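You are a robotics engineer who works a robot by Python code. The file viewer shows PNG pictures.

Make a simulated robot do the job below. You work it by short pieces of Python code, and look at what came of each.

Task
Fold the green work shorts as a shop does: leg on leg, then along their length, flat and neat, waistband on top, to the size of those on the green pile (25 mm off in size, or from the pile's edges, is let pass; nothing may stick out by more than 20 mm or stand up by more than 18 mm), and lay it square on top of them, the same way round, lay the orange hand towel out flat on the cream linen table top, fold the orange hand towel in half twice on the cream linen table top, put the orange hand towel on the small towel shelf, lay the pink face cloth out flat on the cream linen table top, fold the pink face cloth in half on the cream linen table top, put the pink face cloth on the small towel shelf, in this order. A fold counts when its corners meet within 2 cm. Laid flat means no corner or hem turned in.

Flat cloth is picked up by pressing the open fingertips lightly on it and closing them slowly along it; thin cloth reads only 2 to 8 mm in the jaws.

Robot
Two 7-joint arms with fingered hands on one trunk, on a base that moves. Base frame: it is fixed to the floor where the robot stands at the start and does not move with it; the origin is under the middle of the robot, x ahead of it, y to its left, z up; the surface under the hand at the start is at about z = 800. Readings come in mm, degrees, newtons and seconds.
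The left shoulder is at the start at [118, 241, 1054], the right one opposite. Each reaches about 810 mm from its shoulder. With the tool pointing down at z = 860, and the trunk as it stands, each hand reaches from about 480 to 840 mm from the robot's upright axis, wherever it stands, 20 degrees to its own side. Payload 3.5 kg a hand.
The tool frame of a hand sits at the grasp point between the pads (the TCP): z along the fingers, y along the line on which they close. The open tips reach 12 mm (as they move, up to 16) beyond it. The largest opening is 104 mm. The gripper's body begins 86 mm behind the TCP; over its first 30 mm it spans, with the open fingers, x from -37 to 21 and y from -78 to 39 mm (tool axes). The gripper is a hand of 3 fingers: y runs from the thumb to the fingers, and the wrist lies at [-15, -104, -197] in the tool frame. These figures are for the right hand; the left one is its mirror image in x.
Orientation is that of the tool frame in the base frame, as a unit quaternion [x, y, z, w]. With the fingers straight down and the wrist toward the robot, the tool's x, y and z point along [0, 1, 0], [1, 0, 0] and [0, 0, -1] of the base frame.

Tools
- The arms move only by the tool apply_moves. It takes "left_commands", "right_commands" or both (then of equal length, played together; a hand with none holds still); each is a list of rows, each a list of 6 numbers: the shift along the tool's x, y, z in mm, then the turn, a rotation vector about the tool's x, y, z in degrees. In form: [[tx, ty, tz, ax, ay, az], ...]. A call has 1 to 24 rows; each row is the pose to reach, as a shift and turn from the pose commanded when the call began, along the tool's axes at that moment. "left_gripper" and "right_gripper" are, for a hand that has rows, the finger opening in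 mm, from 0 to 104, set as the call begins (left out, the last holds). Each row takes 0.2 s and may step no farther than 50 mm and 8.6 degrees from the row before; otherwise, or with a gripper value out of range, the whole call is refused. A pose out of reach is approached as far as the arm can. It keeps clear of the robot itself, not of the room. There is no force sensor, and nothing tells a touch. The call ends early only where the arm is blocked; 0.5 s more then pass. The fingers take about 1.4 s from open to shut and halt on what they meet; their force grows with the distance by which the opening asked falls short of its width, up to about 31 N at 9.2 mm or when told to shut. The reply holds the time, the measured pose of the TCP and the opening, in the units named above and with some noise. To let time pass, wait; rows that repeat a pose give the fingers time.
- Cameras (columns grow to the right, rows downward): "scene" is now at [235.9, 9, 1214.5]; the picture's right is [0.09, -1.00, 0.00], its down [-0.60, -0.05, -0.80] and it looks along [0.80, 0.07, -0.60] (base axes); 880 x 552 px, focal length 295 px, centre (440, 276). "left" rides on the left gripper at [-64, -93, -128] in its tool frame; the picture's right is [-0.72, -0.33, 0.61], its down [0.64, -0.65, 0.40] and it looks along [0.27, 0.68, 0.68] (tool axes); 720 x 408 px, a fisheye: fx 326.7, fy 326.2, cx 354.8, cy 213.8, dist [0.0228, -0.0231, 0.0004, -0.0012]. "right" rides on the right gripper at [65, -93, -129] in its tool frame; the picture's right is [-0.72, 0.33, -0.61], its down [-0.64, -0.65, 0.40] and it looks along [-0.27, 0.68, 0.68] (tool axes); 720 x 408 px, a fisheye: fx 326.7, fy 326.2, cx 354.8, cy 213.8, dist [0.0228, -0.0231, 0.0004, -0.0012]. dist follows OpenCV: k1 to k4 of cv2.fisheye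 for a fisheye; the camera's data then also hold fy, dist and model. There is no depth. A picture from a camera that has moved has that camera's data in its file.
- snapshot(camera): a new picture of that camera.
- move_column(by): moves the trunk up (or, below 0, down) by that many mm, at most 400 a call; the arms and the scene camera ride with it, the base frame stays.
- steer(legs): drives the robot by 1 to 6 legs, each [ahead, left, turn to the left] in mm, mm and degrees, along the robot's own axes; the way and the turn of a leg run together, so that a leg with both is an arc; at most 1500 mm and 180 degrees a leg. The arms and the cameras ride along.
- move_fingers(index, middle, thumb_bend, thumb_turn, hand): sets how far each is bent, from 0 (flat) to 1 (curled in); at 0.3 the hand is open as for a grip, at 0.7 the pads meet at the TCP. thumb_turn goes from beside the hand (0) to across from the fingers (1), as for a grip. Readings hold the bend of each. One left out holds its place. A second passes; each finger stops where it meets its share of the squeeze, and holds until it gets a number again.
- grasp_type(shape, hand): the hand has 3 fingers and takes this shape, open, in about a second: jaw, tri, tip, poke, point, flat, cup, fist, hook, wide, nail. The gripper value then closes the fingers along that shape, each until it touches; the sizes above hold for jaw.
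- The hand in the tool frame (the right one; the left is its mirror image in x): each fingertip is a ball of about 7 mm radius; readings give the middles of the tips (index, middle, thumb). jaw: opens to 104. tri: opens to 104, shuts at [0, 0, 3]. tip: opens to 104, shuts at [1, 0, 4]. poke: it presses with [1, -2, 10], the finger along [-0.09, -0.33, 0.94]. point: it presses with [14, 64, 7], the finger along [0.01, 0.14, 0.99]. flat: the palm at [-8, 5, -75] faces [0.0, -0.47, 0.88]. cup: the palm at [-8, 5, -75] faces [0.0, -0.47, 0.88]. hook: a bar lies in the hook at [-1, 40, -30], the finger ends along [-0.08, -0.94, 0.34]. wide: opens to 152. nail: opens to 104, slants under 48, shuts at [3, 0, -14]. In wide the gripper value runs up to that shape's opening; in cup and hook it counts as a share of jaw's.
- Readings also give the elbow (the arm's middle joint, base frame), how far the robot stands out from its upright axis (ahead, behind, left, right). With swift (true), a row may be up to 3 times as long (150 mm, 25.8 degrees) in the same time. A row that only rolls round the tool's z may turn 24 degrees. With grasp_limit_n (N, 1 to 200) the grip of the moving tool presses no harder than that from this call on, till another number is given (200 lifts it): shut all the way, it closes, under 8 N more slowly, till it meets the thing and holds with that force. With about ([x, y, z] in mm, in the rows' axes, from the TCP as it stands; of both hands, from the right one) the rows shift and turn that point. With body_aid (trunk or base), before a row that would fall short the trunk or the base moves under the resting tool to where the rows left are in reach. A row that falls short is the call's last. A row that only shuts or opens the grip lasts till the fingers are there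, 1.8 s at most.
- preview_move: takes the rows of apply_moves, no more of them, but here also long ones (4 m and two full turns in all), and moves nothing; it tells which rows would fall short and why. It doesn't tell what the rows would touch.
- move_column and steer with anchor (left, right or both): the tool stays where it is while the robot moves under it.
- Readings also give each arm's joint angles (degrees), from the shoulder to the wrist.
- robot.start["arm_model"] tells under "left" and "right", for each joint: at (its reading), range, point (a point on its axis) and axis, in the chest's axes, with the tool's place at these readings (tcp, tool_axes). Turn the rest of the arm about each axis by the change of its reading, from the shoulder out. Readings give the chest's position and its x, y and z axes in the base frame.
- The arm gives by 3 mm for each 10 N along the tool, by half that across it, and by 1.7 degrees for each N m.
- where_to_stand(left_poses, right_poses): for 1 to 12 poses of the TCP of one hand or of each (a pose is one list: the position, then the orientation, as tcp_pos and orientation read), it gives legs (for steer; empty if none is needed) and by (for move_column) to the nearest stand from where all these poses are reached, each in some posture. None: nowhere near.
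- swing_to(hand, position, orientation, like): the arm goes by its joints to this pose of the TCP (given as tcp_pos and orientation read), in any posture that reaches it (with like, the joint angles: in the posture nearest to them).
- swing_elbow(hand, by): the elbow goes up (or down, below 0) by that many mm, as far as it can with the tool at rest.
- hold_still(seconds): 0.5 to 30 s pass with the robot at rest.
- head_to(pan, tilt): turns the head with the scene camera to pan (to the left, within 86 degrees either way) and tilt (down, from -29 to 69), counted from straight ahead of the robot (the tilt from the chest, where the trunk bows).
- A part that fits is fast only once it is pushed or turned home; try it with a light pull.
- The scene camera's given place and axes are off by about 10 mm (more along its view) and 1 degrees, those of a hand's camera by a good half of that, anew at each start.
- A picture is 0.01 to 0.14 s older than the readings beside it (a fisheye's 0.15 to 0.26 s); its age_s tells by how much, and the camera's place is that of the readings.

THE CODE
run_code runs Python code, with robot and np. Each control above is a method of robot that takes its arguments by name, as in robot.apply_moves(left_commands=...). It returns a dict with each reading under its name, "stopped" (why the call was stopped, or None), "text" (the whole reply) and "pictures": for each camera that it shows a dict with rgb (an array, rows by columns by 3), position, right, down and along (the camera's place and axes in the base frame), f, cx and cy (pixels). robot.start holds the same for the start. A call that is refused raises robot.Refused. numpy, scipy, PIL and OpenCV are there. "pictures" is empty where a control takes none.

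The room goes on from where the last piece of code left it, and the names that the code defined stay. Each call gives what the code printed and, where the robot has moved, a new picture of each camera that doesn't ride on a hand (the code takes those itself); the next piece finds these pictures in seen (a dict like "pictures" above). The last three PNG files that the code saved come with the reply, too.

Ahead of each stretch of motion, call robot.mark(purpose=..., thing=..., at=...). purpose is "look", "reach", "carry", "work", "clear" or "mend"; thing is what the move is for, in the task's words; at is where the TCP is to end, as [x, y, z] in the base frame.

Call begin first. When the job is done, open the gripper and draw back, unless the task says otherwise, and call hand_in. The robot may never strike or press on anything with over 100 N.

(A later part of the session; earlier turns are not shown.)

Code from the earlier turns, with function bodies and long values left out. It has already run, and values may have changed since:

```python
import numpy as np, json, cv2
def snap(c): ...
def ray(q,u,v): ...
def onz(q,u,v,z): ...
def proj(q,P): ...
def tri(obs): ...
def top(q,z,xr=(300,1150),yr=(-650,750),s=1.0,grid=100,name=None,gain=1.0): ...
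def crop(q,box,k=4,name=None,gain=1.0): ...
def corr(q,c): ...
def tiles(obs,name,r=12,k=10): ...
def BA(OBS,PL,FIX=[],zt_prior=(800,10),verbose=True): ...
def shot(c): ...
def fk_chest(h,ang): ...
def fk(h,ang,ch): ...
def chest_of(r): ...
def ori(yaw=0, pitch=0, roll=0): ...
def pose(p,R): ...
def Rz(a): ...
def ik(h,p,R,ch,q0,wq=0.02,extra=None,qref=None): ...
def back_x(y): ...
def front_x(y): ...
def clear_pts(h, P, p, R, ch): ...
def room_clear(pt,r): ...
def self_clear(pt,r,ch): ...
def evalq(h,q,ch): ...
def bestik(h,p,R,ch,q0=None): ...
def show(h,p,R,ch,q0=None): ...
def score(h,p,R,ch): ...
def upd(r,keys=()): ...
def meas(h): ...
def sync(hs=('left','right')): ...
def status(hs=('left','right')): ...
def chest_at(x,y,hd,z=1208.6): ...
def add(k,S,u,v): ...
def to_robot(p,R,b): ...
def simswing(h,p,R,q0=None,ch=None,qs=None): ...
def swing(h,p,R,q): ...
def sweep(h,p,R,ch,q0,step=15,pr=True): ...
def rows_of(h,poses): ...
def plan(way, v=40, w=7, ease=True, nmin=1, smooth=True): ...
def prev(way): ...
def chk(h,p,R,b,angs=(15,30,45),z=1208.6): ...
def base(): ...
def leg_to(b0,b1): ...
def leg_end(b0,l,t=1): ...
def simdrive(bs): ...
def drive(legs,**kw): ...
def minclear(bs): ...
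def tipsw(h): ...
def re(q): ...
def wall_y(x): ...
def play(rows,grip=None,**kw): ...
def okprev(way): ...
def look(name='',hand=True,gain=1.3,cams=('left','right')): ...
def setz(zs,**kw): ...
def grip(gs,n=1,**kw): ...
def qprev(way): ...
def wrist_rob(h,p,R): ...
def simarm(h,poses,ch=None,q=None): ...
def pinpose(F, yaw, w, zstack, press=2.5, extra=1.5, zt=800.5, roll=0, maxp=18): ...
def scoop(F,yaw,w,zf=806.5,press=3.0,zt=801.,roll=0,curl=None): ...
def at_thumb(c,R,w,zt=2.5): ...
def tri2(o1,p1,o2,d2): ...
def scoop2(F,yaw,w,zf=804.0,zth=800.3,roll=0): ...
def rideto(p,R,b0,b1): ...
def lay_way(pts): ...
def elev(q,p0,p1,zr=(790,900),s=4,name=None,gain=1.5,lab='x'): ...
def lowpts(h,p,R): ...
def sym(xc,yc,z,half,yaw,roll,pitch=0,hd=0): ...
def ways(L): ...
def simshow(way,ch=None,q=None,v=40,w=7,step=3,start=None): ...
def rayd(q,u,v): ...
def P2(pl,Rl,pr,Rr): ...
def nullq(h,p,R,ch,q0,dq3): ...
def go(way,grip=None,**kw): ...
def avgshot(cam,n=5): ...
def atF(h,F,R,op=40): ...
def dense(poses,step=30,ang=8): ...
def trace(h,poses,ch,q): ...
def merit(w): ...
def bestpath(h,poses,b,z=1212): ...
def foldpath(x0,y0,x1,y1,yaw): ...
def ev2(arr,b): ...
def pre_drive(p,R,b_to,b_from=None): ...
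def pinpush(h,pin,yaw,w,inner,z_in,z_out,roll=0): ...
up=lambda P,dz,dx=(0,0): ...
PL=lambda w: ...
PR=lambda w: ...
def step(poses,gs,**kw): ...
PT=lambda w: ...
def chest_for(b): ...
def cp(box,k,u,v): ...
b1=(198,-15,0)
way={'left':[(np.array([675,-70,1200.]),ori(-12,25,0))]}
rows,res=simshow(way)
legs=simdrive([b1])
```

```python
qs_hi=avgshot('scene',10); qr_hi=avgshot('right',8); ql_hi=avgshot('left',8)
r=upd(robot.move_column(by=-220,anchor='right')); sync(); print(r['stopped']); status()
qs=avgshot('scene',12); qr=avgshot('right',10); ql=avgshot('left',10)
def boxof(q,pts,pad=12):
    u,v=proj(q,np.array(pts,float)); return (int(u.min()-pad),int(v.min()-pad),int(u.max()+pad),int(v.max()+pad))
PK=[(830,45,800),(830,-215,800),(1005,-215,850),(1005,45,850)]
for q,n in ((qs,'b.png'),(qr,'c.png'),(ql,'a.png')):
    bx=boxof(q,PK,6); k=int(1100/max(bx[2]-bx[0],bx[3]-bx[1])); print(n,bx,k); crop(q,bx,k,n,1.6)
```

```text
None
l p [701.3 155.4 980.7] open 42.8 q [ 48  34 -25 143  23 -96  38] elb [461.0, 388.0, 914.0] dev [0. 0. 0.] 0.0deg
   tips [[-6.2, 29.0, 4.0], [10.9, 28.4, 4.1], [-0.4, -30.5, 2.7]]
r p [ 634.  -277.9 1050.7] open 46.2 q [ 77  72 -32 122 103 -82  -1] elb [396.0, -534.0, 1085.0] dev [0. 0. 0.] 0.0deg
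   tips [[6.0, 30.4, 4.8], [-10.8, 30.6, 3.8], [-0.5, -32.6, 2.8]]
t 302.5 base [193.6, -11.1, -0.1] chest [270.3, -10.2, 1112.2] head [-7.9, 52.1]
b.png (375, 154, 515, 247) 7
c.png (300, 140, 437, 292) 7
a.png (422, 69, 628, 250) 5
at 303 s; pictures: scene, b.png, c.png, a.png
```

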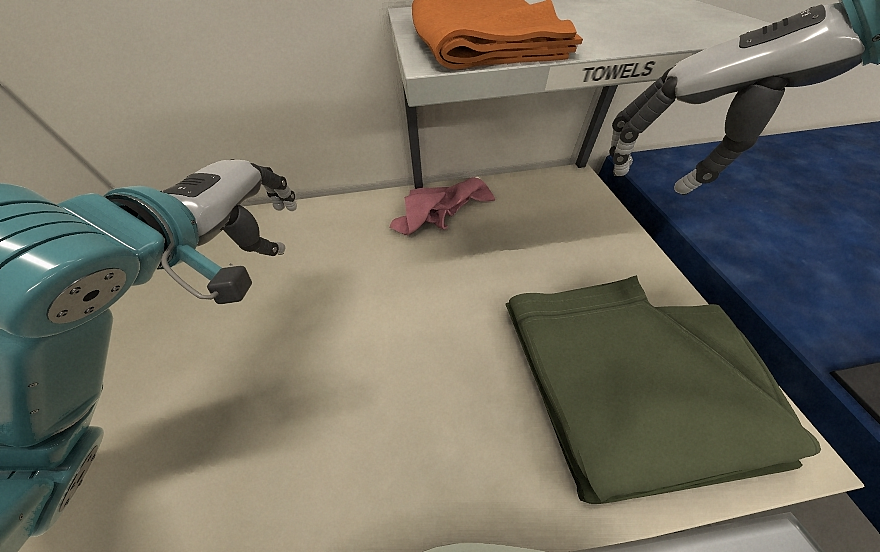

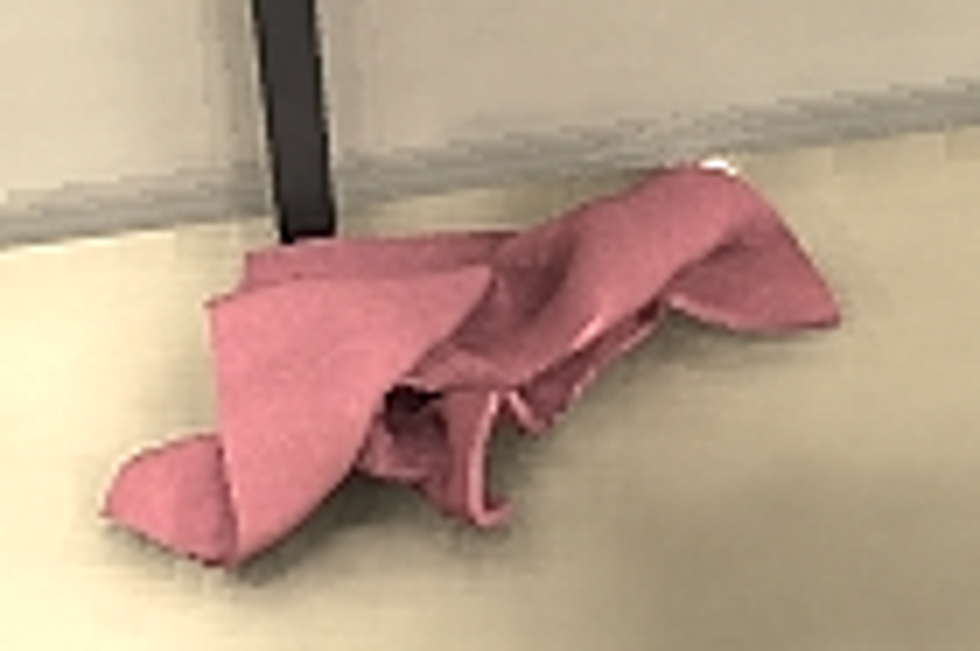

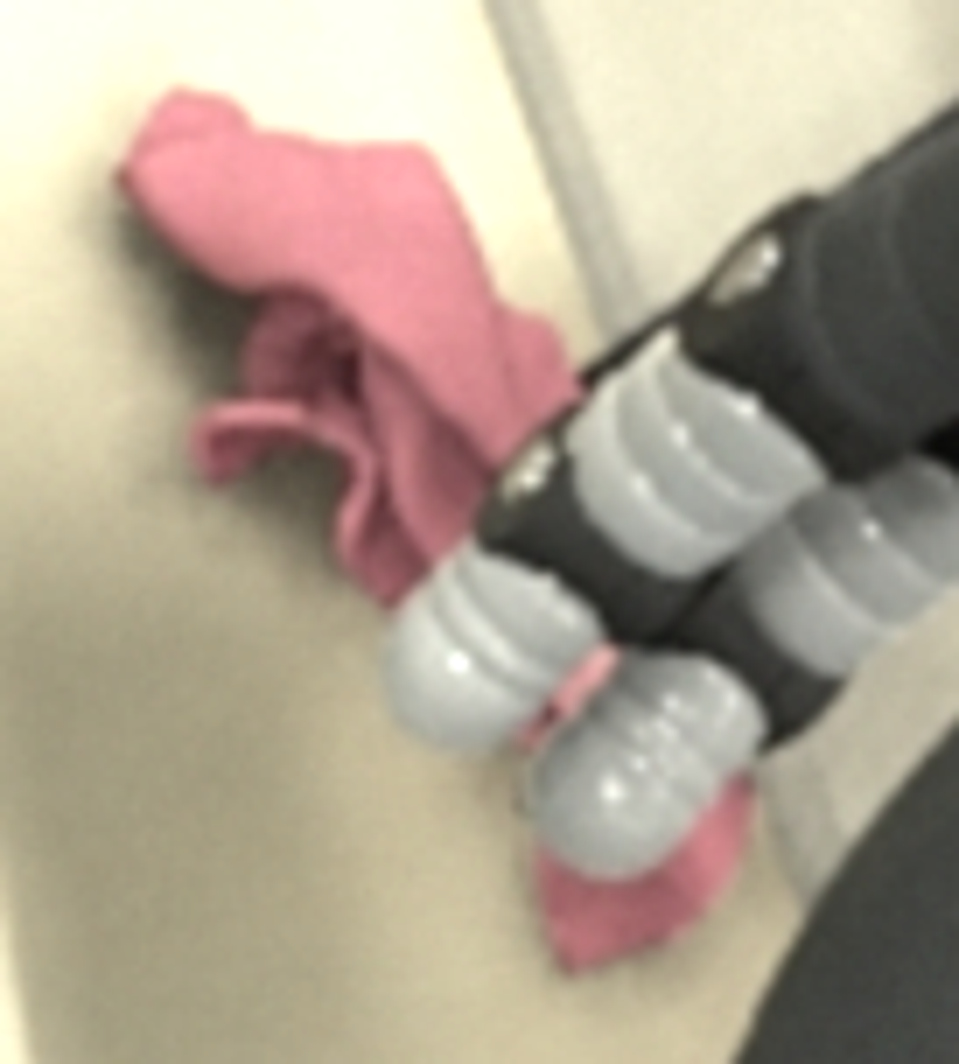

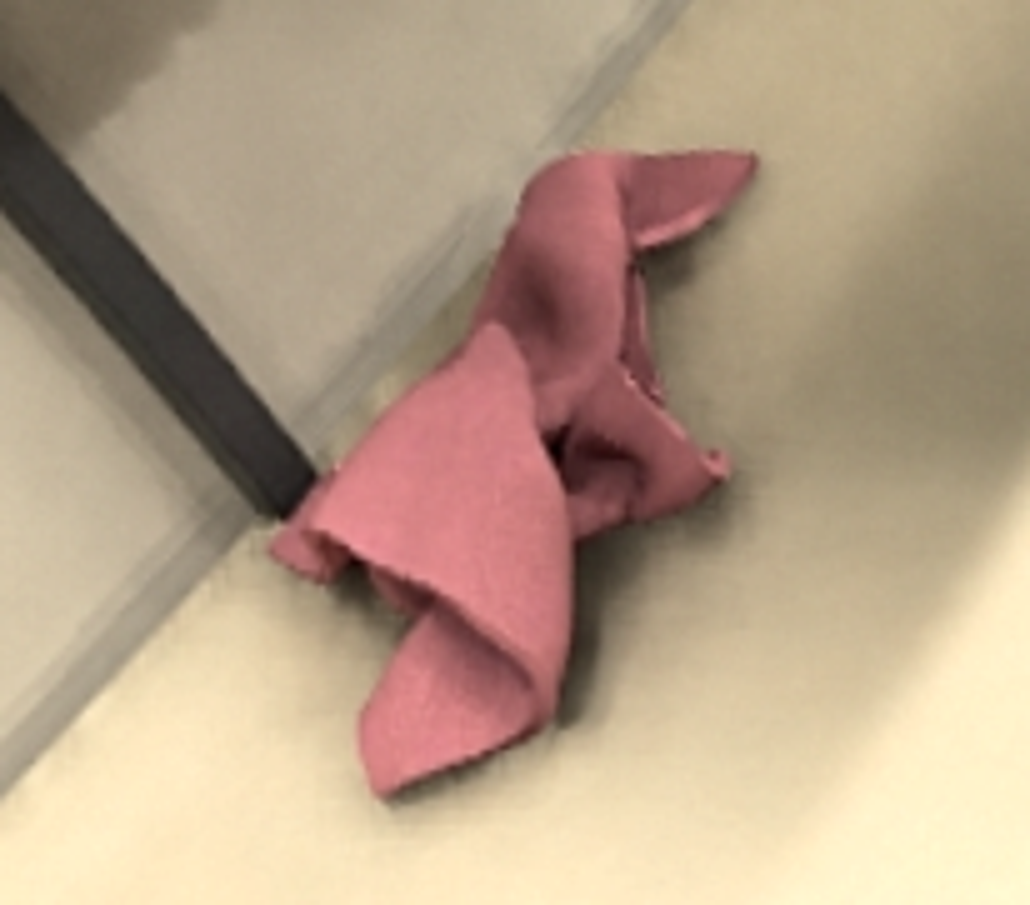

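```python
S=lambda u,v:(qs,*cp((375,154),7,u,v)); Lc=lambda u,v:(ql,*cp((422,69),5,u,v)); Rc_=lambda u,v:(qr,*cp((300,140),7,u,v))
for nm,o in [('right corner',[S(838,322),Lc(757,155),Rc_(570,970)]),('hem kink',[S(668,297),Lc(640,245)]),('low',[S(535,430),Lc(662,398),Rc_(340,540)]),('top of wall',[S(505,393),Lc(620,365),Rc_(365,460)]),('curl end',[S(505,508),Lc(716,452),Rc_(218,482)]),('curl front',[S(482,522),Lc(728,470),Rc_(195,440)]),('left corner',[S(102,512),Lc(385,797),Rc_(178,90)]),('nose',[S(235,565),Lc(550,718),Rc_(122,172)]),('peak',[S(488,268),Lc(492,322)]),('far left top',[S(208,303),Lc(315,530),Rc_(425,148)]),('hump',[S(700,165),Lc(560,158)])]:
    p,e=tri(o); print(nm,np.round(p),np.round(e,1))
print(np.round(onz(qs,*cp((375,154),7,740,333),803)),np.round(onz(ql,*cp((422,69),5,700,222),803)))
```

```text
right corner [ 922. -206.  804.] [1.1 0.9 0.6]
hem kink [ 927. -149.  815.] [0.9 0.9]
low [880. -97. 808.] [0.6 0.5 0.5]
top of wall [873. -87. 829.] [0.5 0.7 0.6]
curl end [848. -83. 806.] [0.2 1.3 1.4]
curl front [838. -76. 810.] [0.7 0.8 0.3]
left corner [867.  38. 804.] [1.4 1.1 0.3]
nose [837.   1. 807.] [1.8 1.5 1.5]
peak [926. -90. 836.] [0.2 0.2]
far left top [906.  -2. 848.] [1.4 1.1 0.4]
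hump [ 966. -167.  835.] [2.1 2.1]
[ 921. -172.  803.] [ 926. -175.  803.]
at 303 s; pictures: none, as the robot has not moved
```

```python
def show(way,**kw):
    rows,res=simshow(way,**kw)
    for h in res: print(h,{k:int(v) for k,v in res[h][0].items() if v<120},np.round(res[h][1]).astype(int),np.round(res[h][2]).astype(int))
    return rows,res
A=lambda *a: np.array(a,float)
way={'right':[(A(690,-250,945),ori(30,14,0)),(A(800,-215,885),ori(15,16,0)),(A(905,-192,858),ori(8,8,0))],
     'left':[(A(735,100,940),ori(-20,20,0)),(A(770,30,900),ori(-30,15,0)),(A(800,-25,872),ori(-40,10,0))]}
show(way); print(qprev(way))
```

```text
right {'back': 106, 'table': 104, 'shelf': 13, 'lim': 12} [ 74  27 -53  76  37 -64  31] [ 542 -368  988]
left {'table': 55, 'shelf': 70, 'lim': 2} [ 63  10 -45  91  36 -73  12] [534 264 933]
(True, 'every row is in reach')
at 303 s; pictures: scene
```

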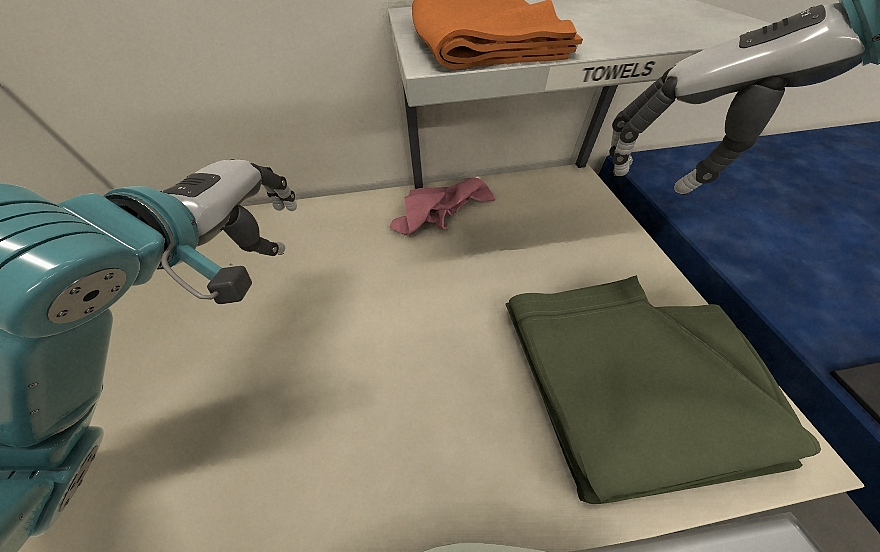

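```python
way={'right':[(A(690,-250,945),ori(30,18,0)),(A(800,-215,880),ori(15,24,0)),(A(905,-192,852),ori(8,18,0))],
     'left':[(A(740,105,940),ori(-20,20,0)),(A(775,35,900),ori(-30,16,0)),(A(803,-28,868),ori(-40,12,0))]}
show(way)
robot.mark(purpose='reach',thing='pink face cloth',at=[905,-192,852])
r=go(way,grip={'right':36,'left':36}); status()
qs=avgshot('scene',8); qr=avgshot('right',10); ql=avgshot('left',10)
crop(qr,(150,80,500,400),3,'c.png',1.5); crop(ql,(230,60,580,380),3,'a.png',1.5)
```

```text
right {'table': 91, 'shelf': 45, 'lim': 11} [ 66  30 -51  84  26 -56  37] [ 519 -384  961]
left {'table': 56, 'shelf': 75, 'lim': 2} [ 62  11 -45  91  35 -70  12] [530 266 927]
l p [802.8 -28.3 867.7] open 36.5 q [ 62  10 -44  91  35 -70  11] elb [530.0, 264.0, 926.0] dev [-0.2 -0.3 -0.3] 0.1deg
   tips [[-6.3, 25.4, 4.5], [10.7, 24.6, 4.0], [0.0, -26.2, 2.6]]
r p [ 905.1 -192.   851.5] open 37.0 q [ 65  30 -50  84  26 -56  36] elb [519.0, -382.0, 958.0] dev [ 0.1  0.  -0.5] 0.1deg
   tips [[5.9, 25.0, 4.3], [-11.6, 25.0, 3.7], [-0.1, -26.1, 2.4]]
t 305.4 base [193.6, -11.1, -0.1] chest [270.6, -10.2, 1111.3] head [-7.9, 52.1]
at 305 s; pictures: scene, c.png, a.png
```

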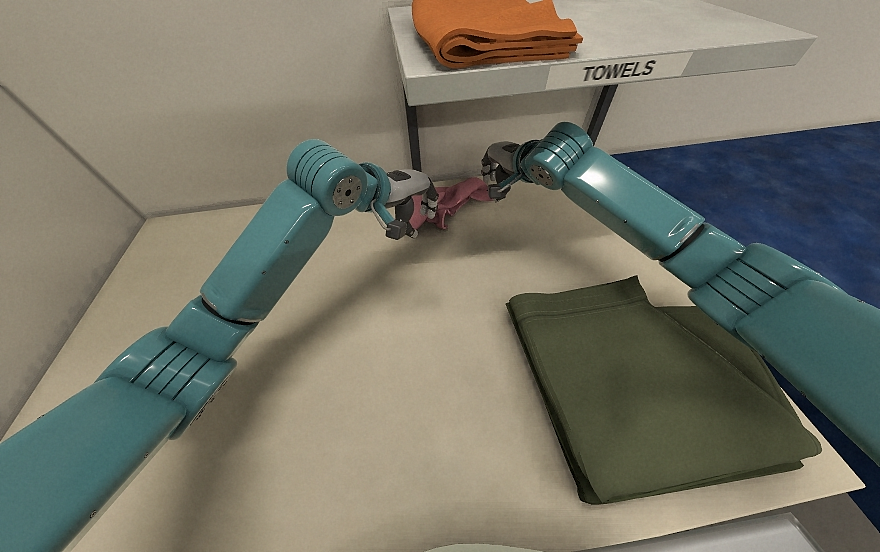

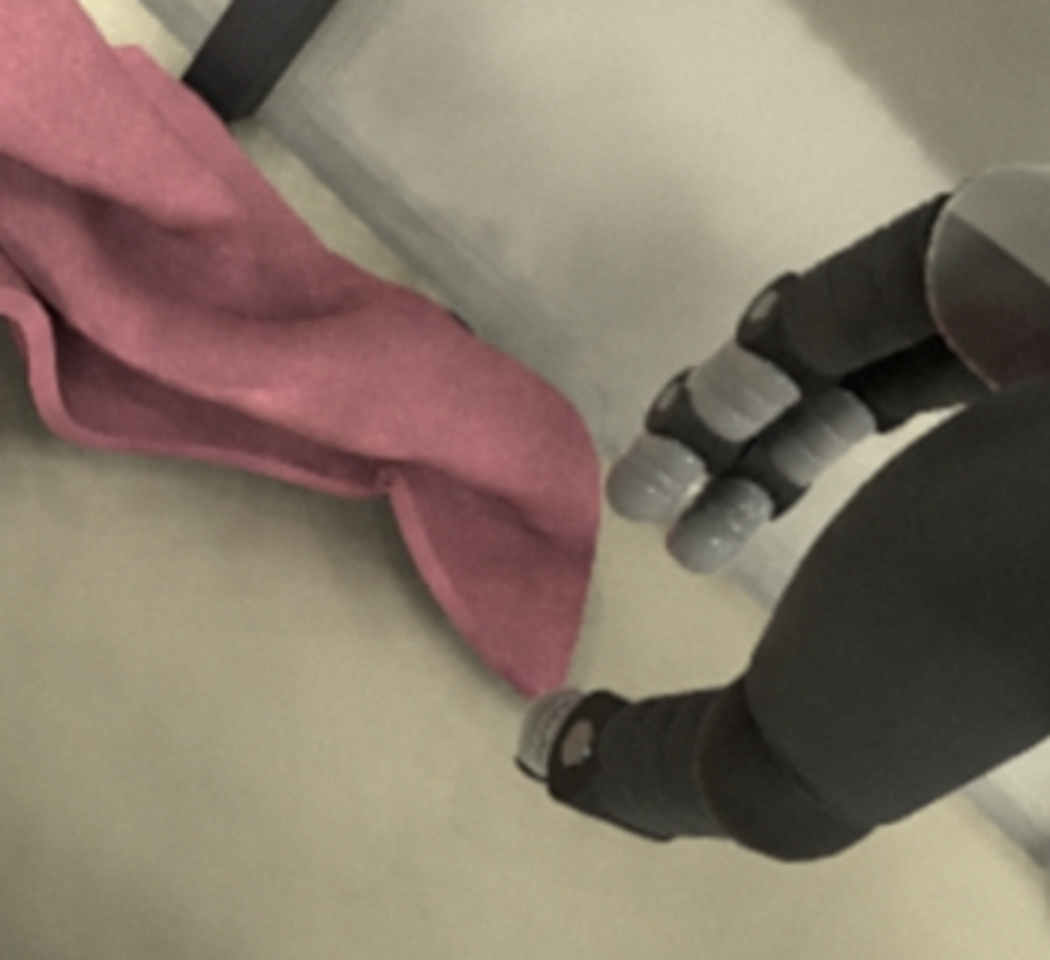

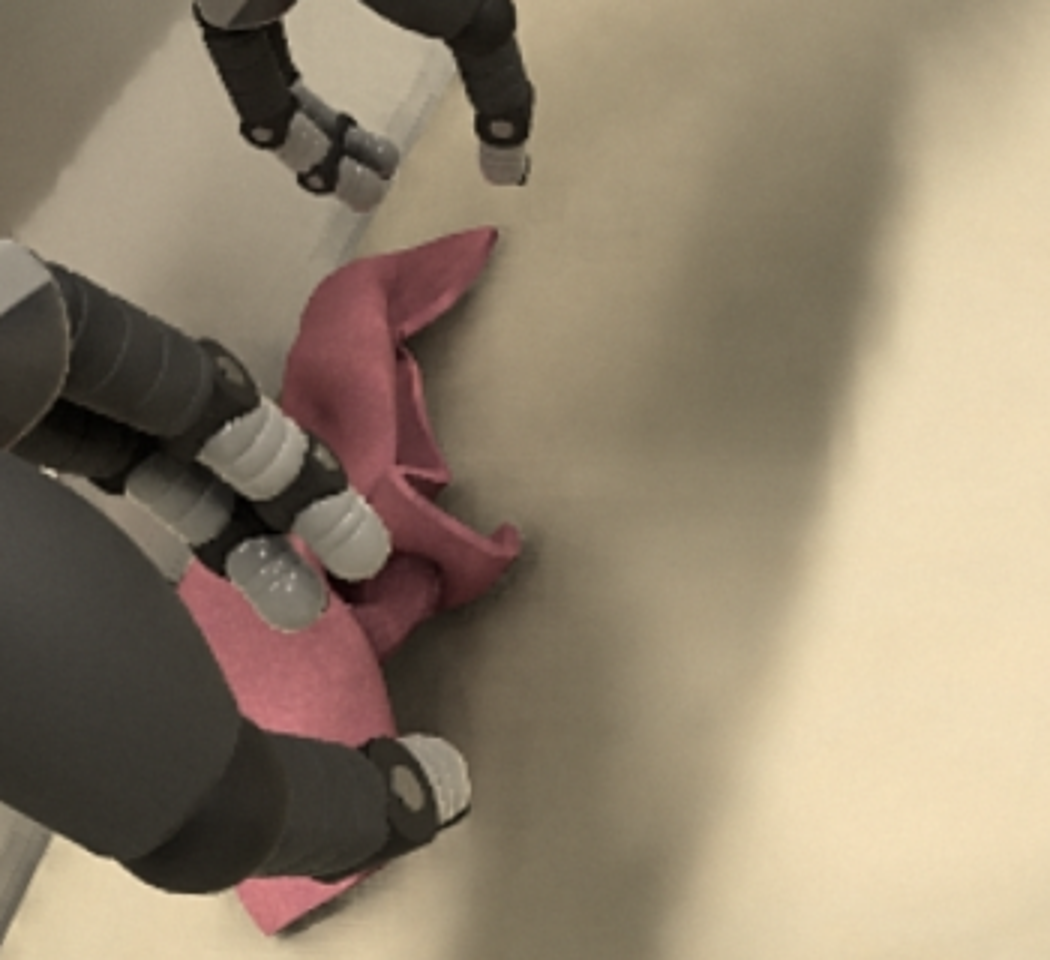

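```python
ql=avgshot('left',16); qr=avgshot('right',16); qs=avgshot('scene',16)
crop(ql,(335,190,425,290),11,'a.png',1.9)
bx=boxof(qr,[(830,-50,800),(830,-100,800),(900,-110,835),(900,-50,835)],15); print(bx)
crop(qr,bx,9,'c.png',1.8)
crop(qs,(425,195,470,240),22,'b.png',1.8)
```

```text
(23, 97, 239, 297)
at 305 s; pictures: a.png, c.png, b.png
```

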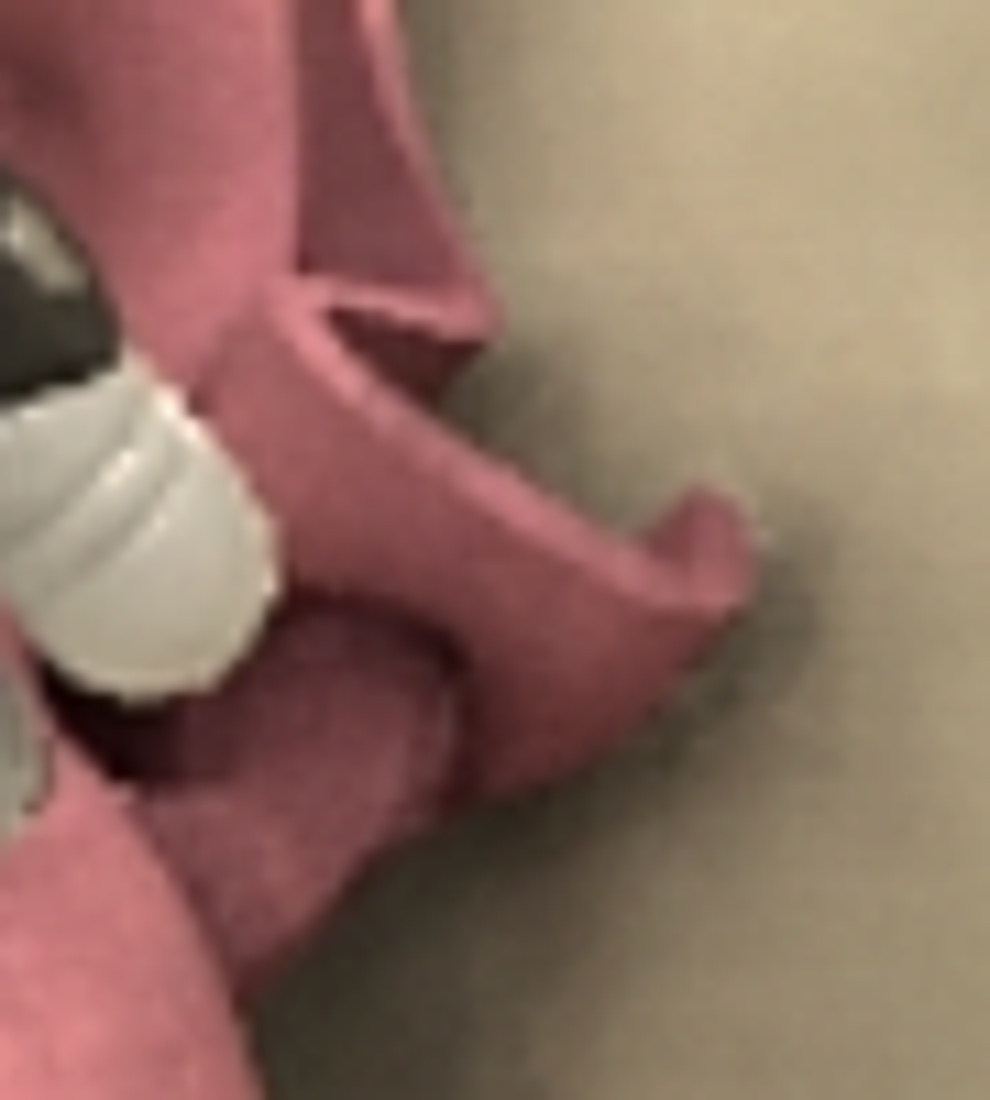

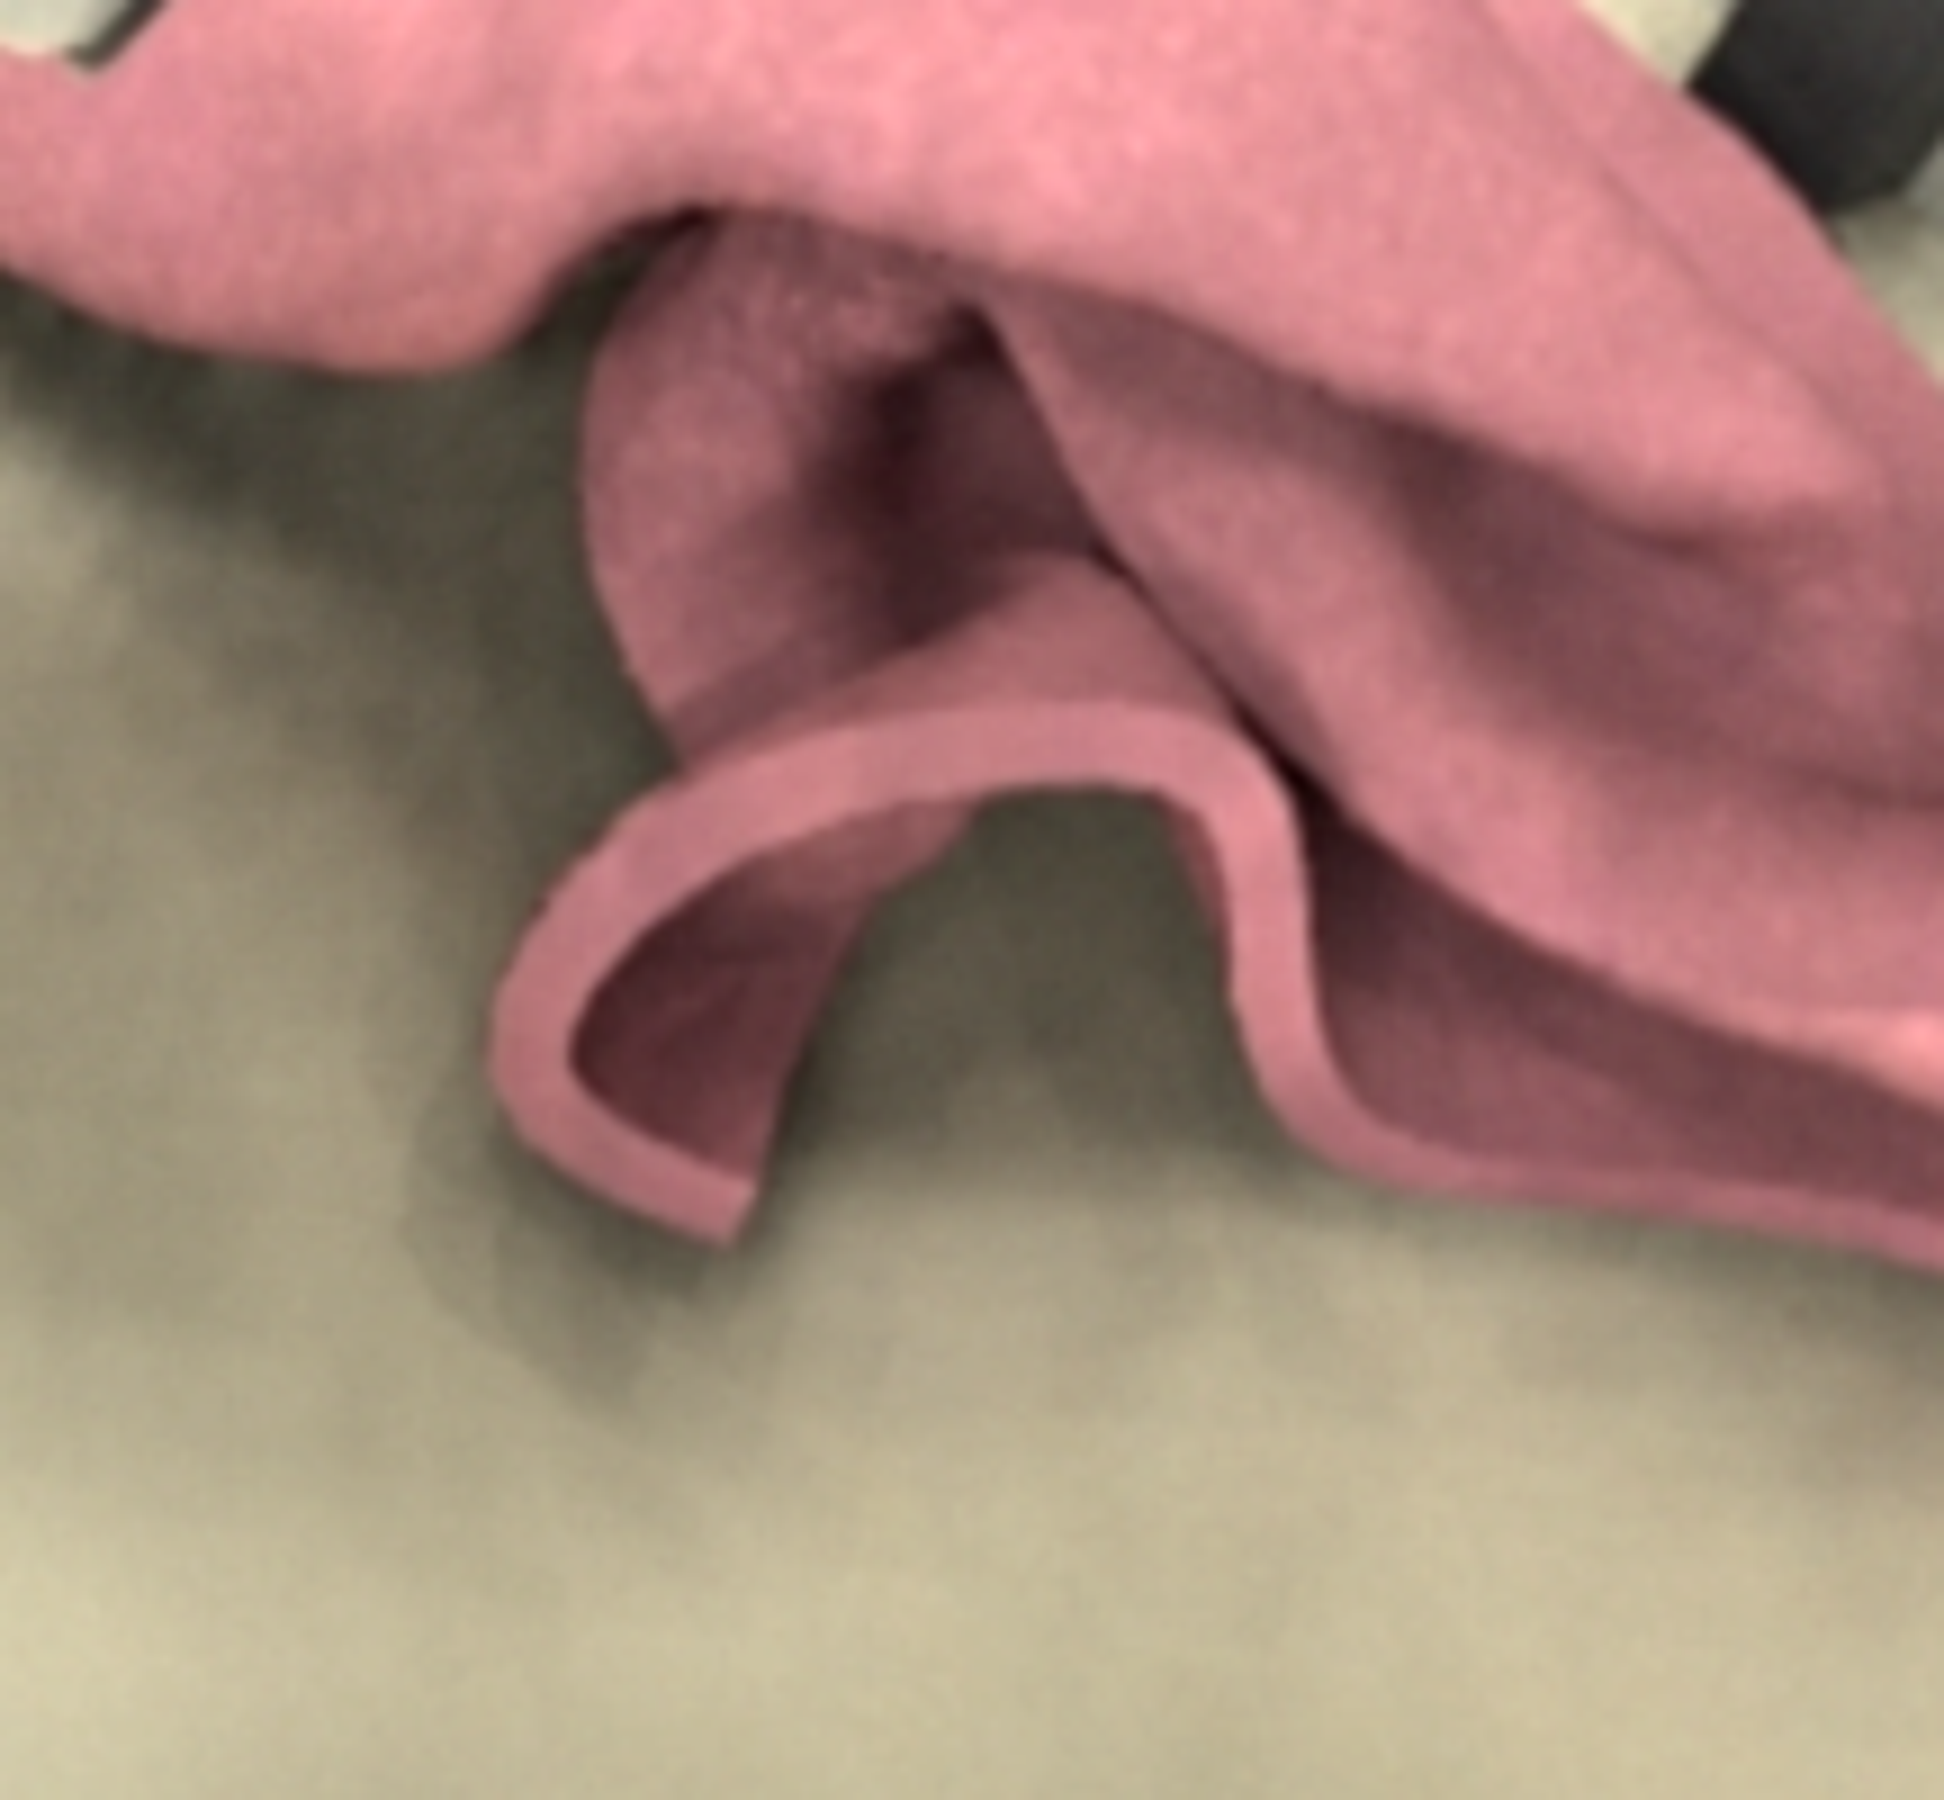

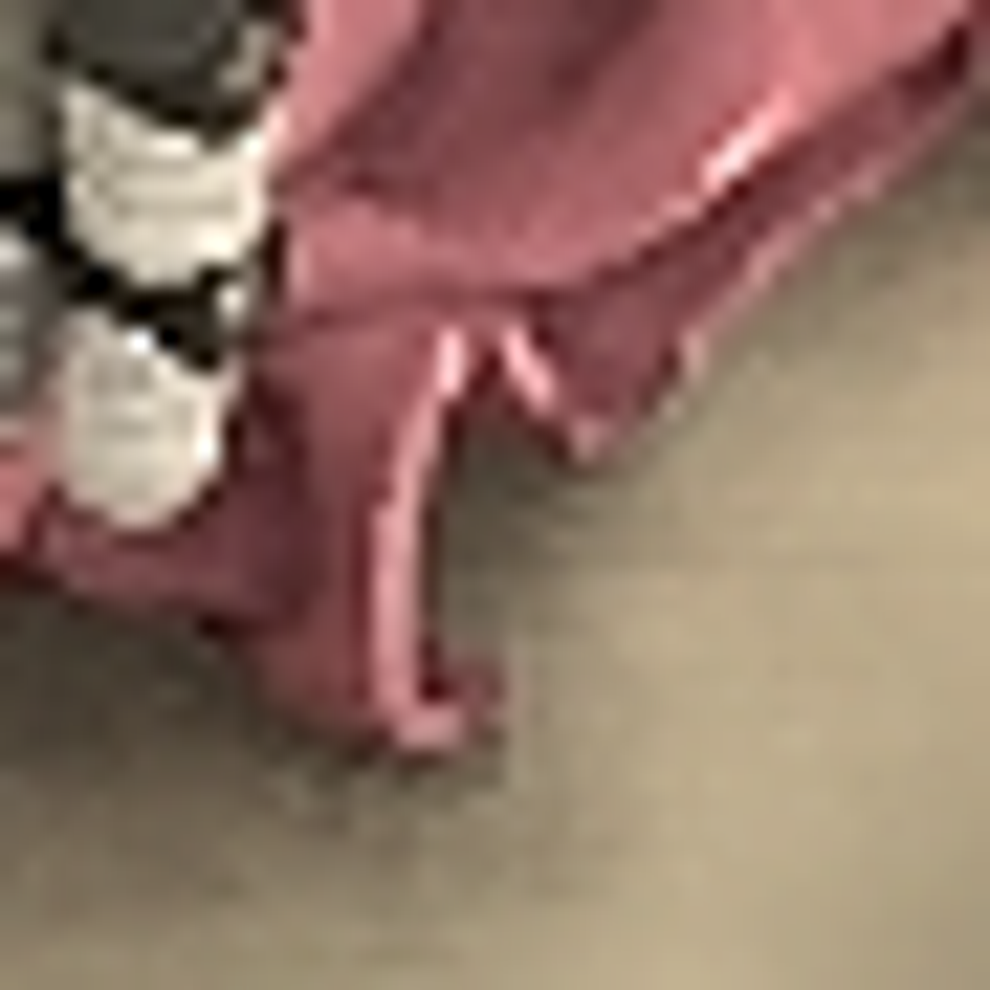

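```python
R3=lambda u,v:(qr,*cp((150,80),3,u,v)); L3=lambda u,v:(ql,*cp((230,60),3,u,v))
for nm,o in [('corner',[R3(545,705),L3(497,230)]),('kink',[R3(388,480),L3(402,340)]),('r hem fold',[R3(594,545),L3(390,254)])]:
    p,e=tri(o); print(nm,np.round(p,1),np.round(e,1))
top(qr,804,(880,1000),(-240,-120),8,10,'c.png',1.7);
top(ql,804,(880,1000),(-240,-120),8,10,'a.png',1.7);
```

```text
corner [ 919.1 -204.6  805.6] [0.9 0.9]
kink [ 926.8 -148.3  814.9] [0.6 0.6]
r hem fold [ 964.2 -195.   814.6] [0. 0.]
at 305 s; pictures: c.png, a.png
```

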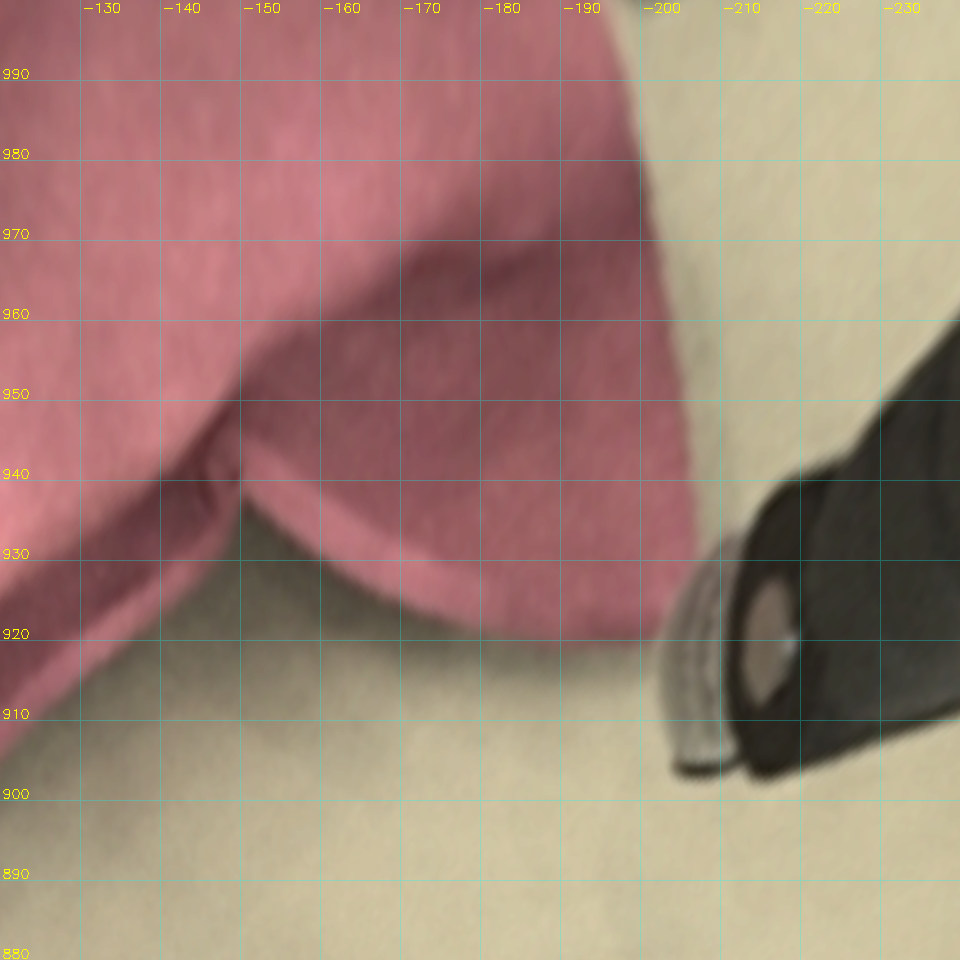

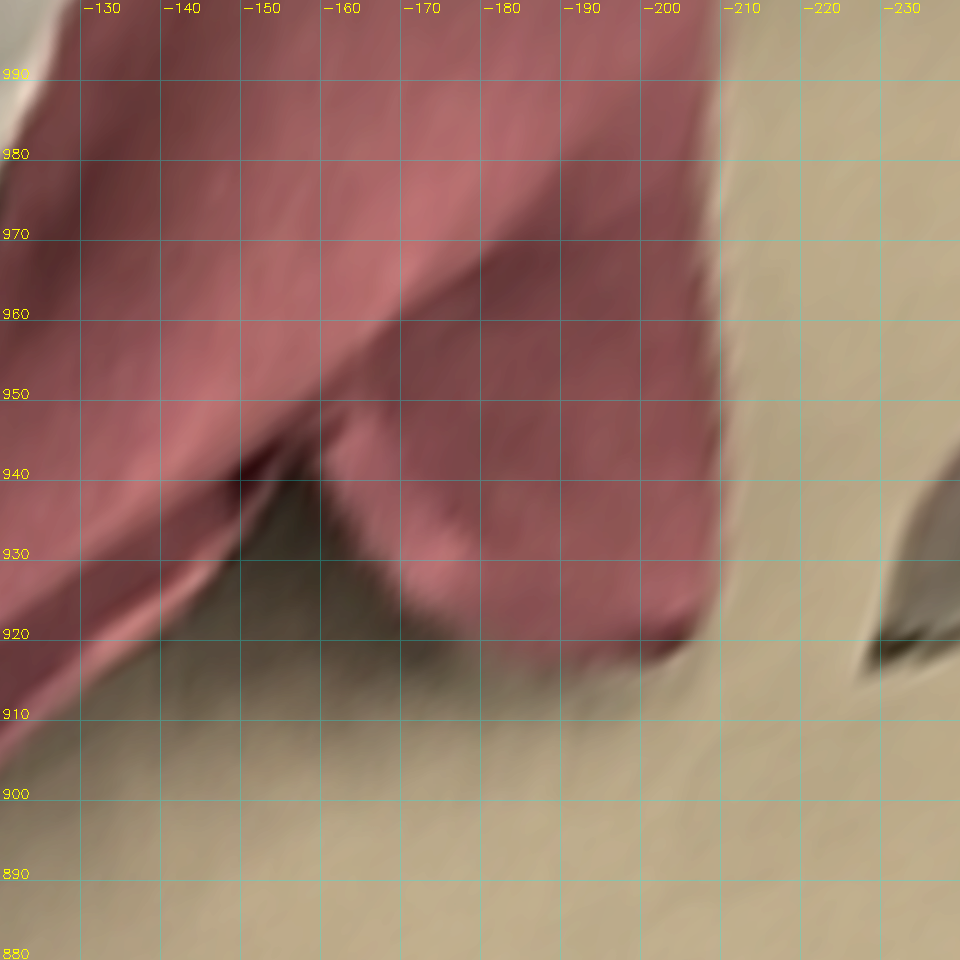

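```python
pp,Rp=pinpush('right',(954,-191),-5,35,'fingers',810.3,807.3); print(pp,np.round(Rp,2))
way={'right':[(pp+A(-6,0,16),ori(-2,9,0)),(pp,Rp)]}
show(way)
robot.mark(purpose='reach',thing='pink face cloth',at=[float(round(v)) for v in pp])
r=go(way,grip={'right':35},v=12,w=4); status(); print(np.round(tipsw('right'),1))
qr=avgshot('right',6); ql=avgshot('left',6)
crop(qr,(220,130,460,370),4,'c.png',1.7); crop(ql,(310,70,450,210),7,'a.png',1.7)
```

```text
[ 929.5696412  -186.35307096  812.10931457] [[ 0.09  0.99  0.08]
 [ 1.   -0.09 -0.01]
 [ 0.    0.08 -1.  ]]
right {'back': 77, 'table': 60, 'shelf': 42, 'lim': 39} [ 73  16 -51  60  25 -65  40] [ 557 -313  978]
l p [802.5 -28.3 867.7] open 36.5 q [ 62  10 -44  91  34 -70  11] elb [530.0, 264.0, 926.0] dev [-0.5 -0.3 -0.3] 0.1deg
   tips [[-6.3, 25.4, 4.5], [10.7, 24.6, 4.0], [0.0, -26.2, 2.6]]
r p [ 929.5 -186.7  813.9] open 37.0 q [ 73  16 -50  59  25 -65  39] elb [558.0, -312.0, 978.0] dev [-0.1 -0.3  1.8] 0.2deg
   tips [[5.9, 25.0, 4.3], [-11.5, 23.7, 3.7], [-0.1, -26.1, 2.4]]
t 307.3 base [193.6, -11.1, -0.1] chest [270.2, -10.1, 1111.4] head [-7.9, 52.1]
[[ 955.2 -183.   811.6]
 [ 952.3 -200.3  812.1]
 [ 903.8 -184.5  809.4]]
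at 307 s; pictures: scene, c.png, a.png
```

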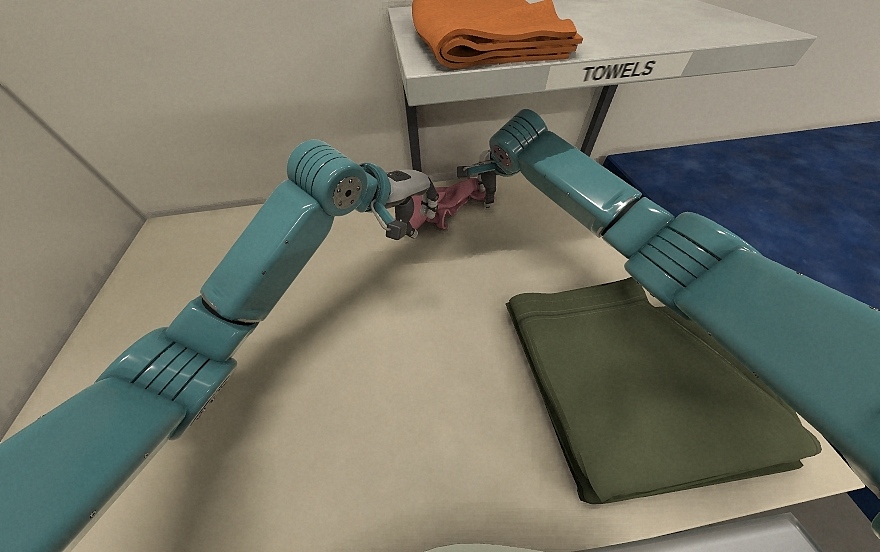

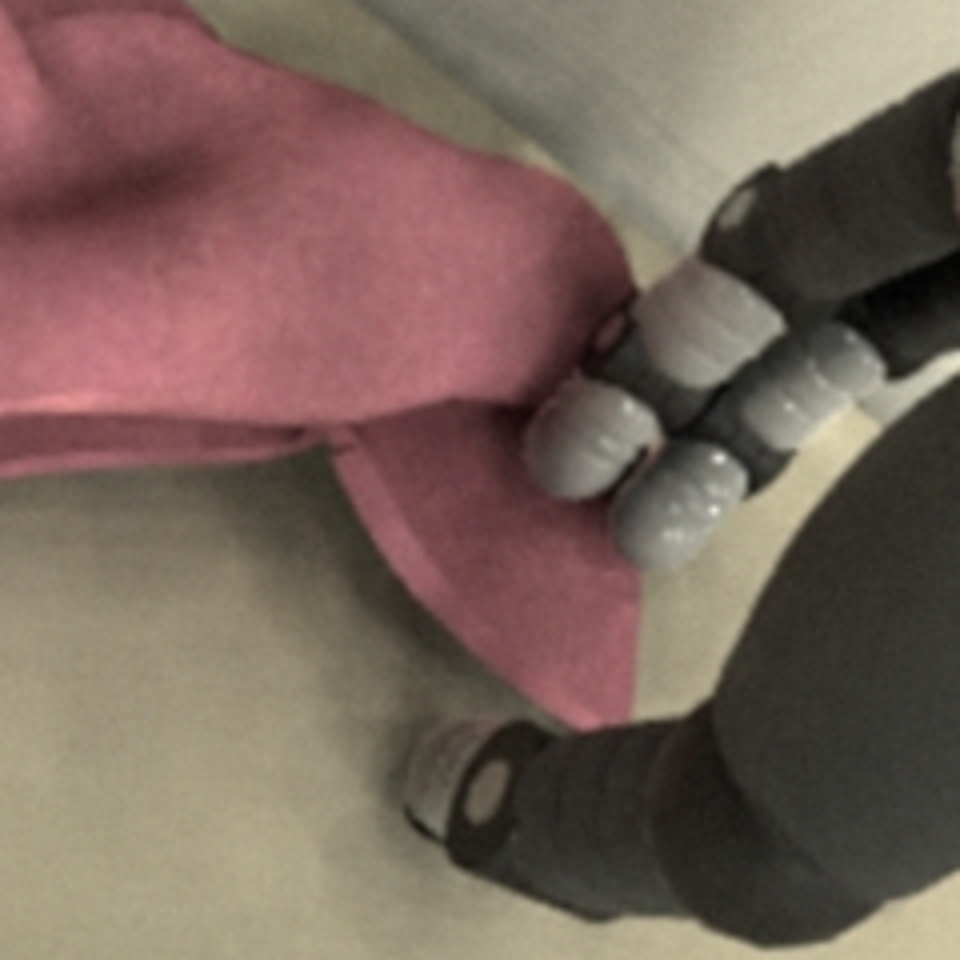

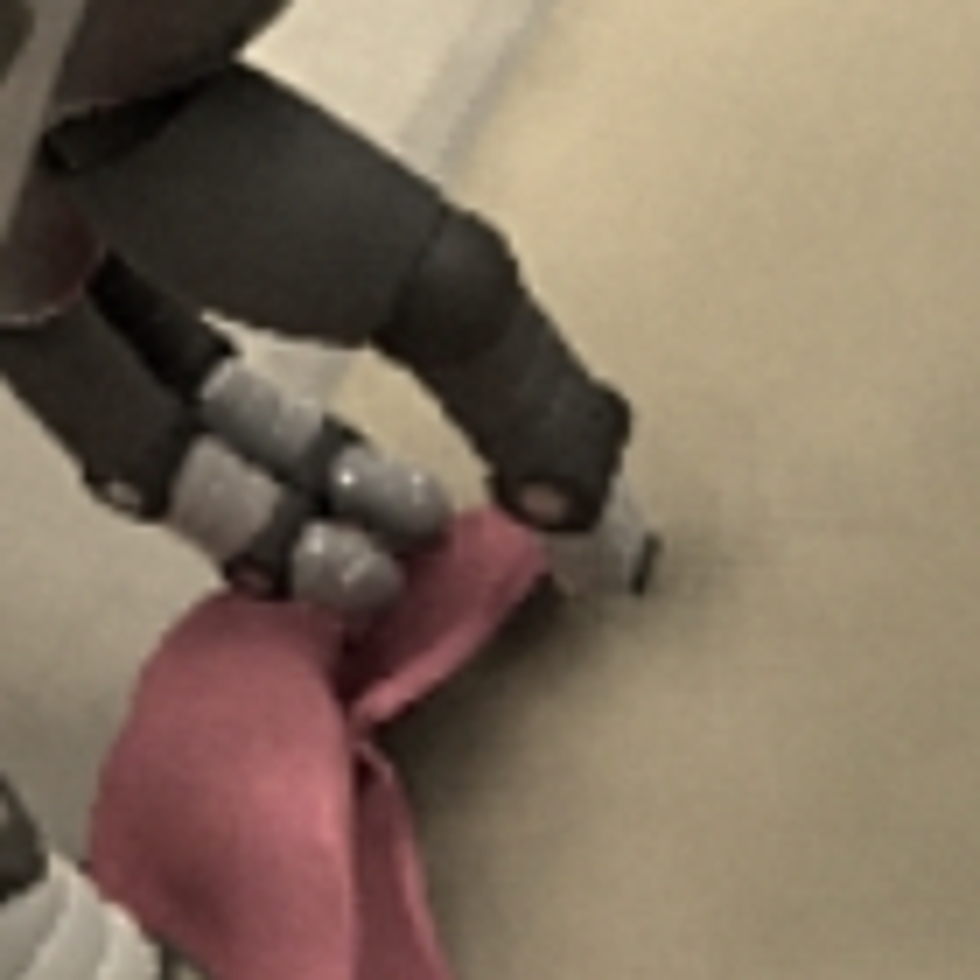

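```python
robot.mark(purpose='reach',thing='pink face cloth',at=[934,-186,812])
for w_,px in ((27,953),(19,951),(10,948)):
    r=step({'right':pinpush('right',(px,-190),-5,w_,'fingers',809.8,806.5)},{'right':w_})
qr=avgshot('right',4); crop(qr,(220,130,460,370),4,'b.png',1.7)
r=grip({'right':0},grasp_limit_n=14); status(); print(np.round(tipsw('right'),1))
qr=avgshot('right',6); ql=avgshot('left',6)
crop(qr,(220,130,460,370),4,'c.png',1.7); crop(ql,(310,70,450,210),7,'a.png',1.7)
```

```text
l p [802.5 -28.4 867.7] open 36.5 q [ 62  10 -44  91  34 -70  11] elb [530.0, 264.0, 926.0] dev [-0.5 -0.4 -0.3] 0.1deg
   tips [[-6.3, 25.4, 4.5], [10.7, 24.6, 4.0], [0.0, -26.2, 2.6]]
r p [ 935.8 -187.3  812.4] open 7.0 q [ 71  18 -53  63  20 -61  44] elb [551.0, -322.0, 969.0] dev [ 0.  -0.9  1. ] 0.2deg
   tips [[6.3, 8.3, 2.7], [-10.9, 9.0, 3.0], [1.9, -7.2, 1.9]]
t 310.9 base [193.6, -11.1, -0.1] chest [270.3, -10.2, 1111.4] head [-7.9, 52.1]
[[ 945.  -181.8  811.2]
 [ 944.2 -199.   811.1]
 [ 929.3 -184.8  809.2]]
at 311 s; pictures: scene, b.png, c.png, a.png
```

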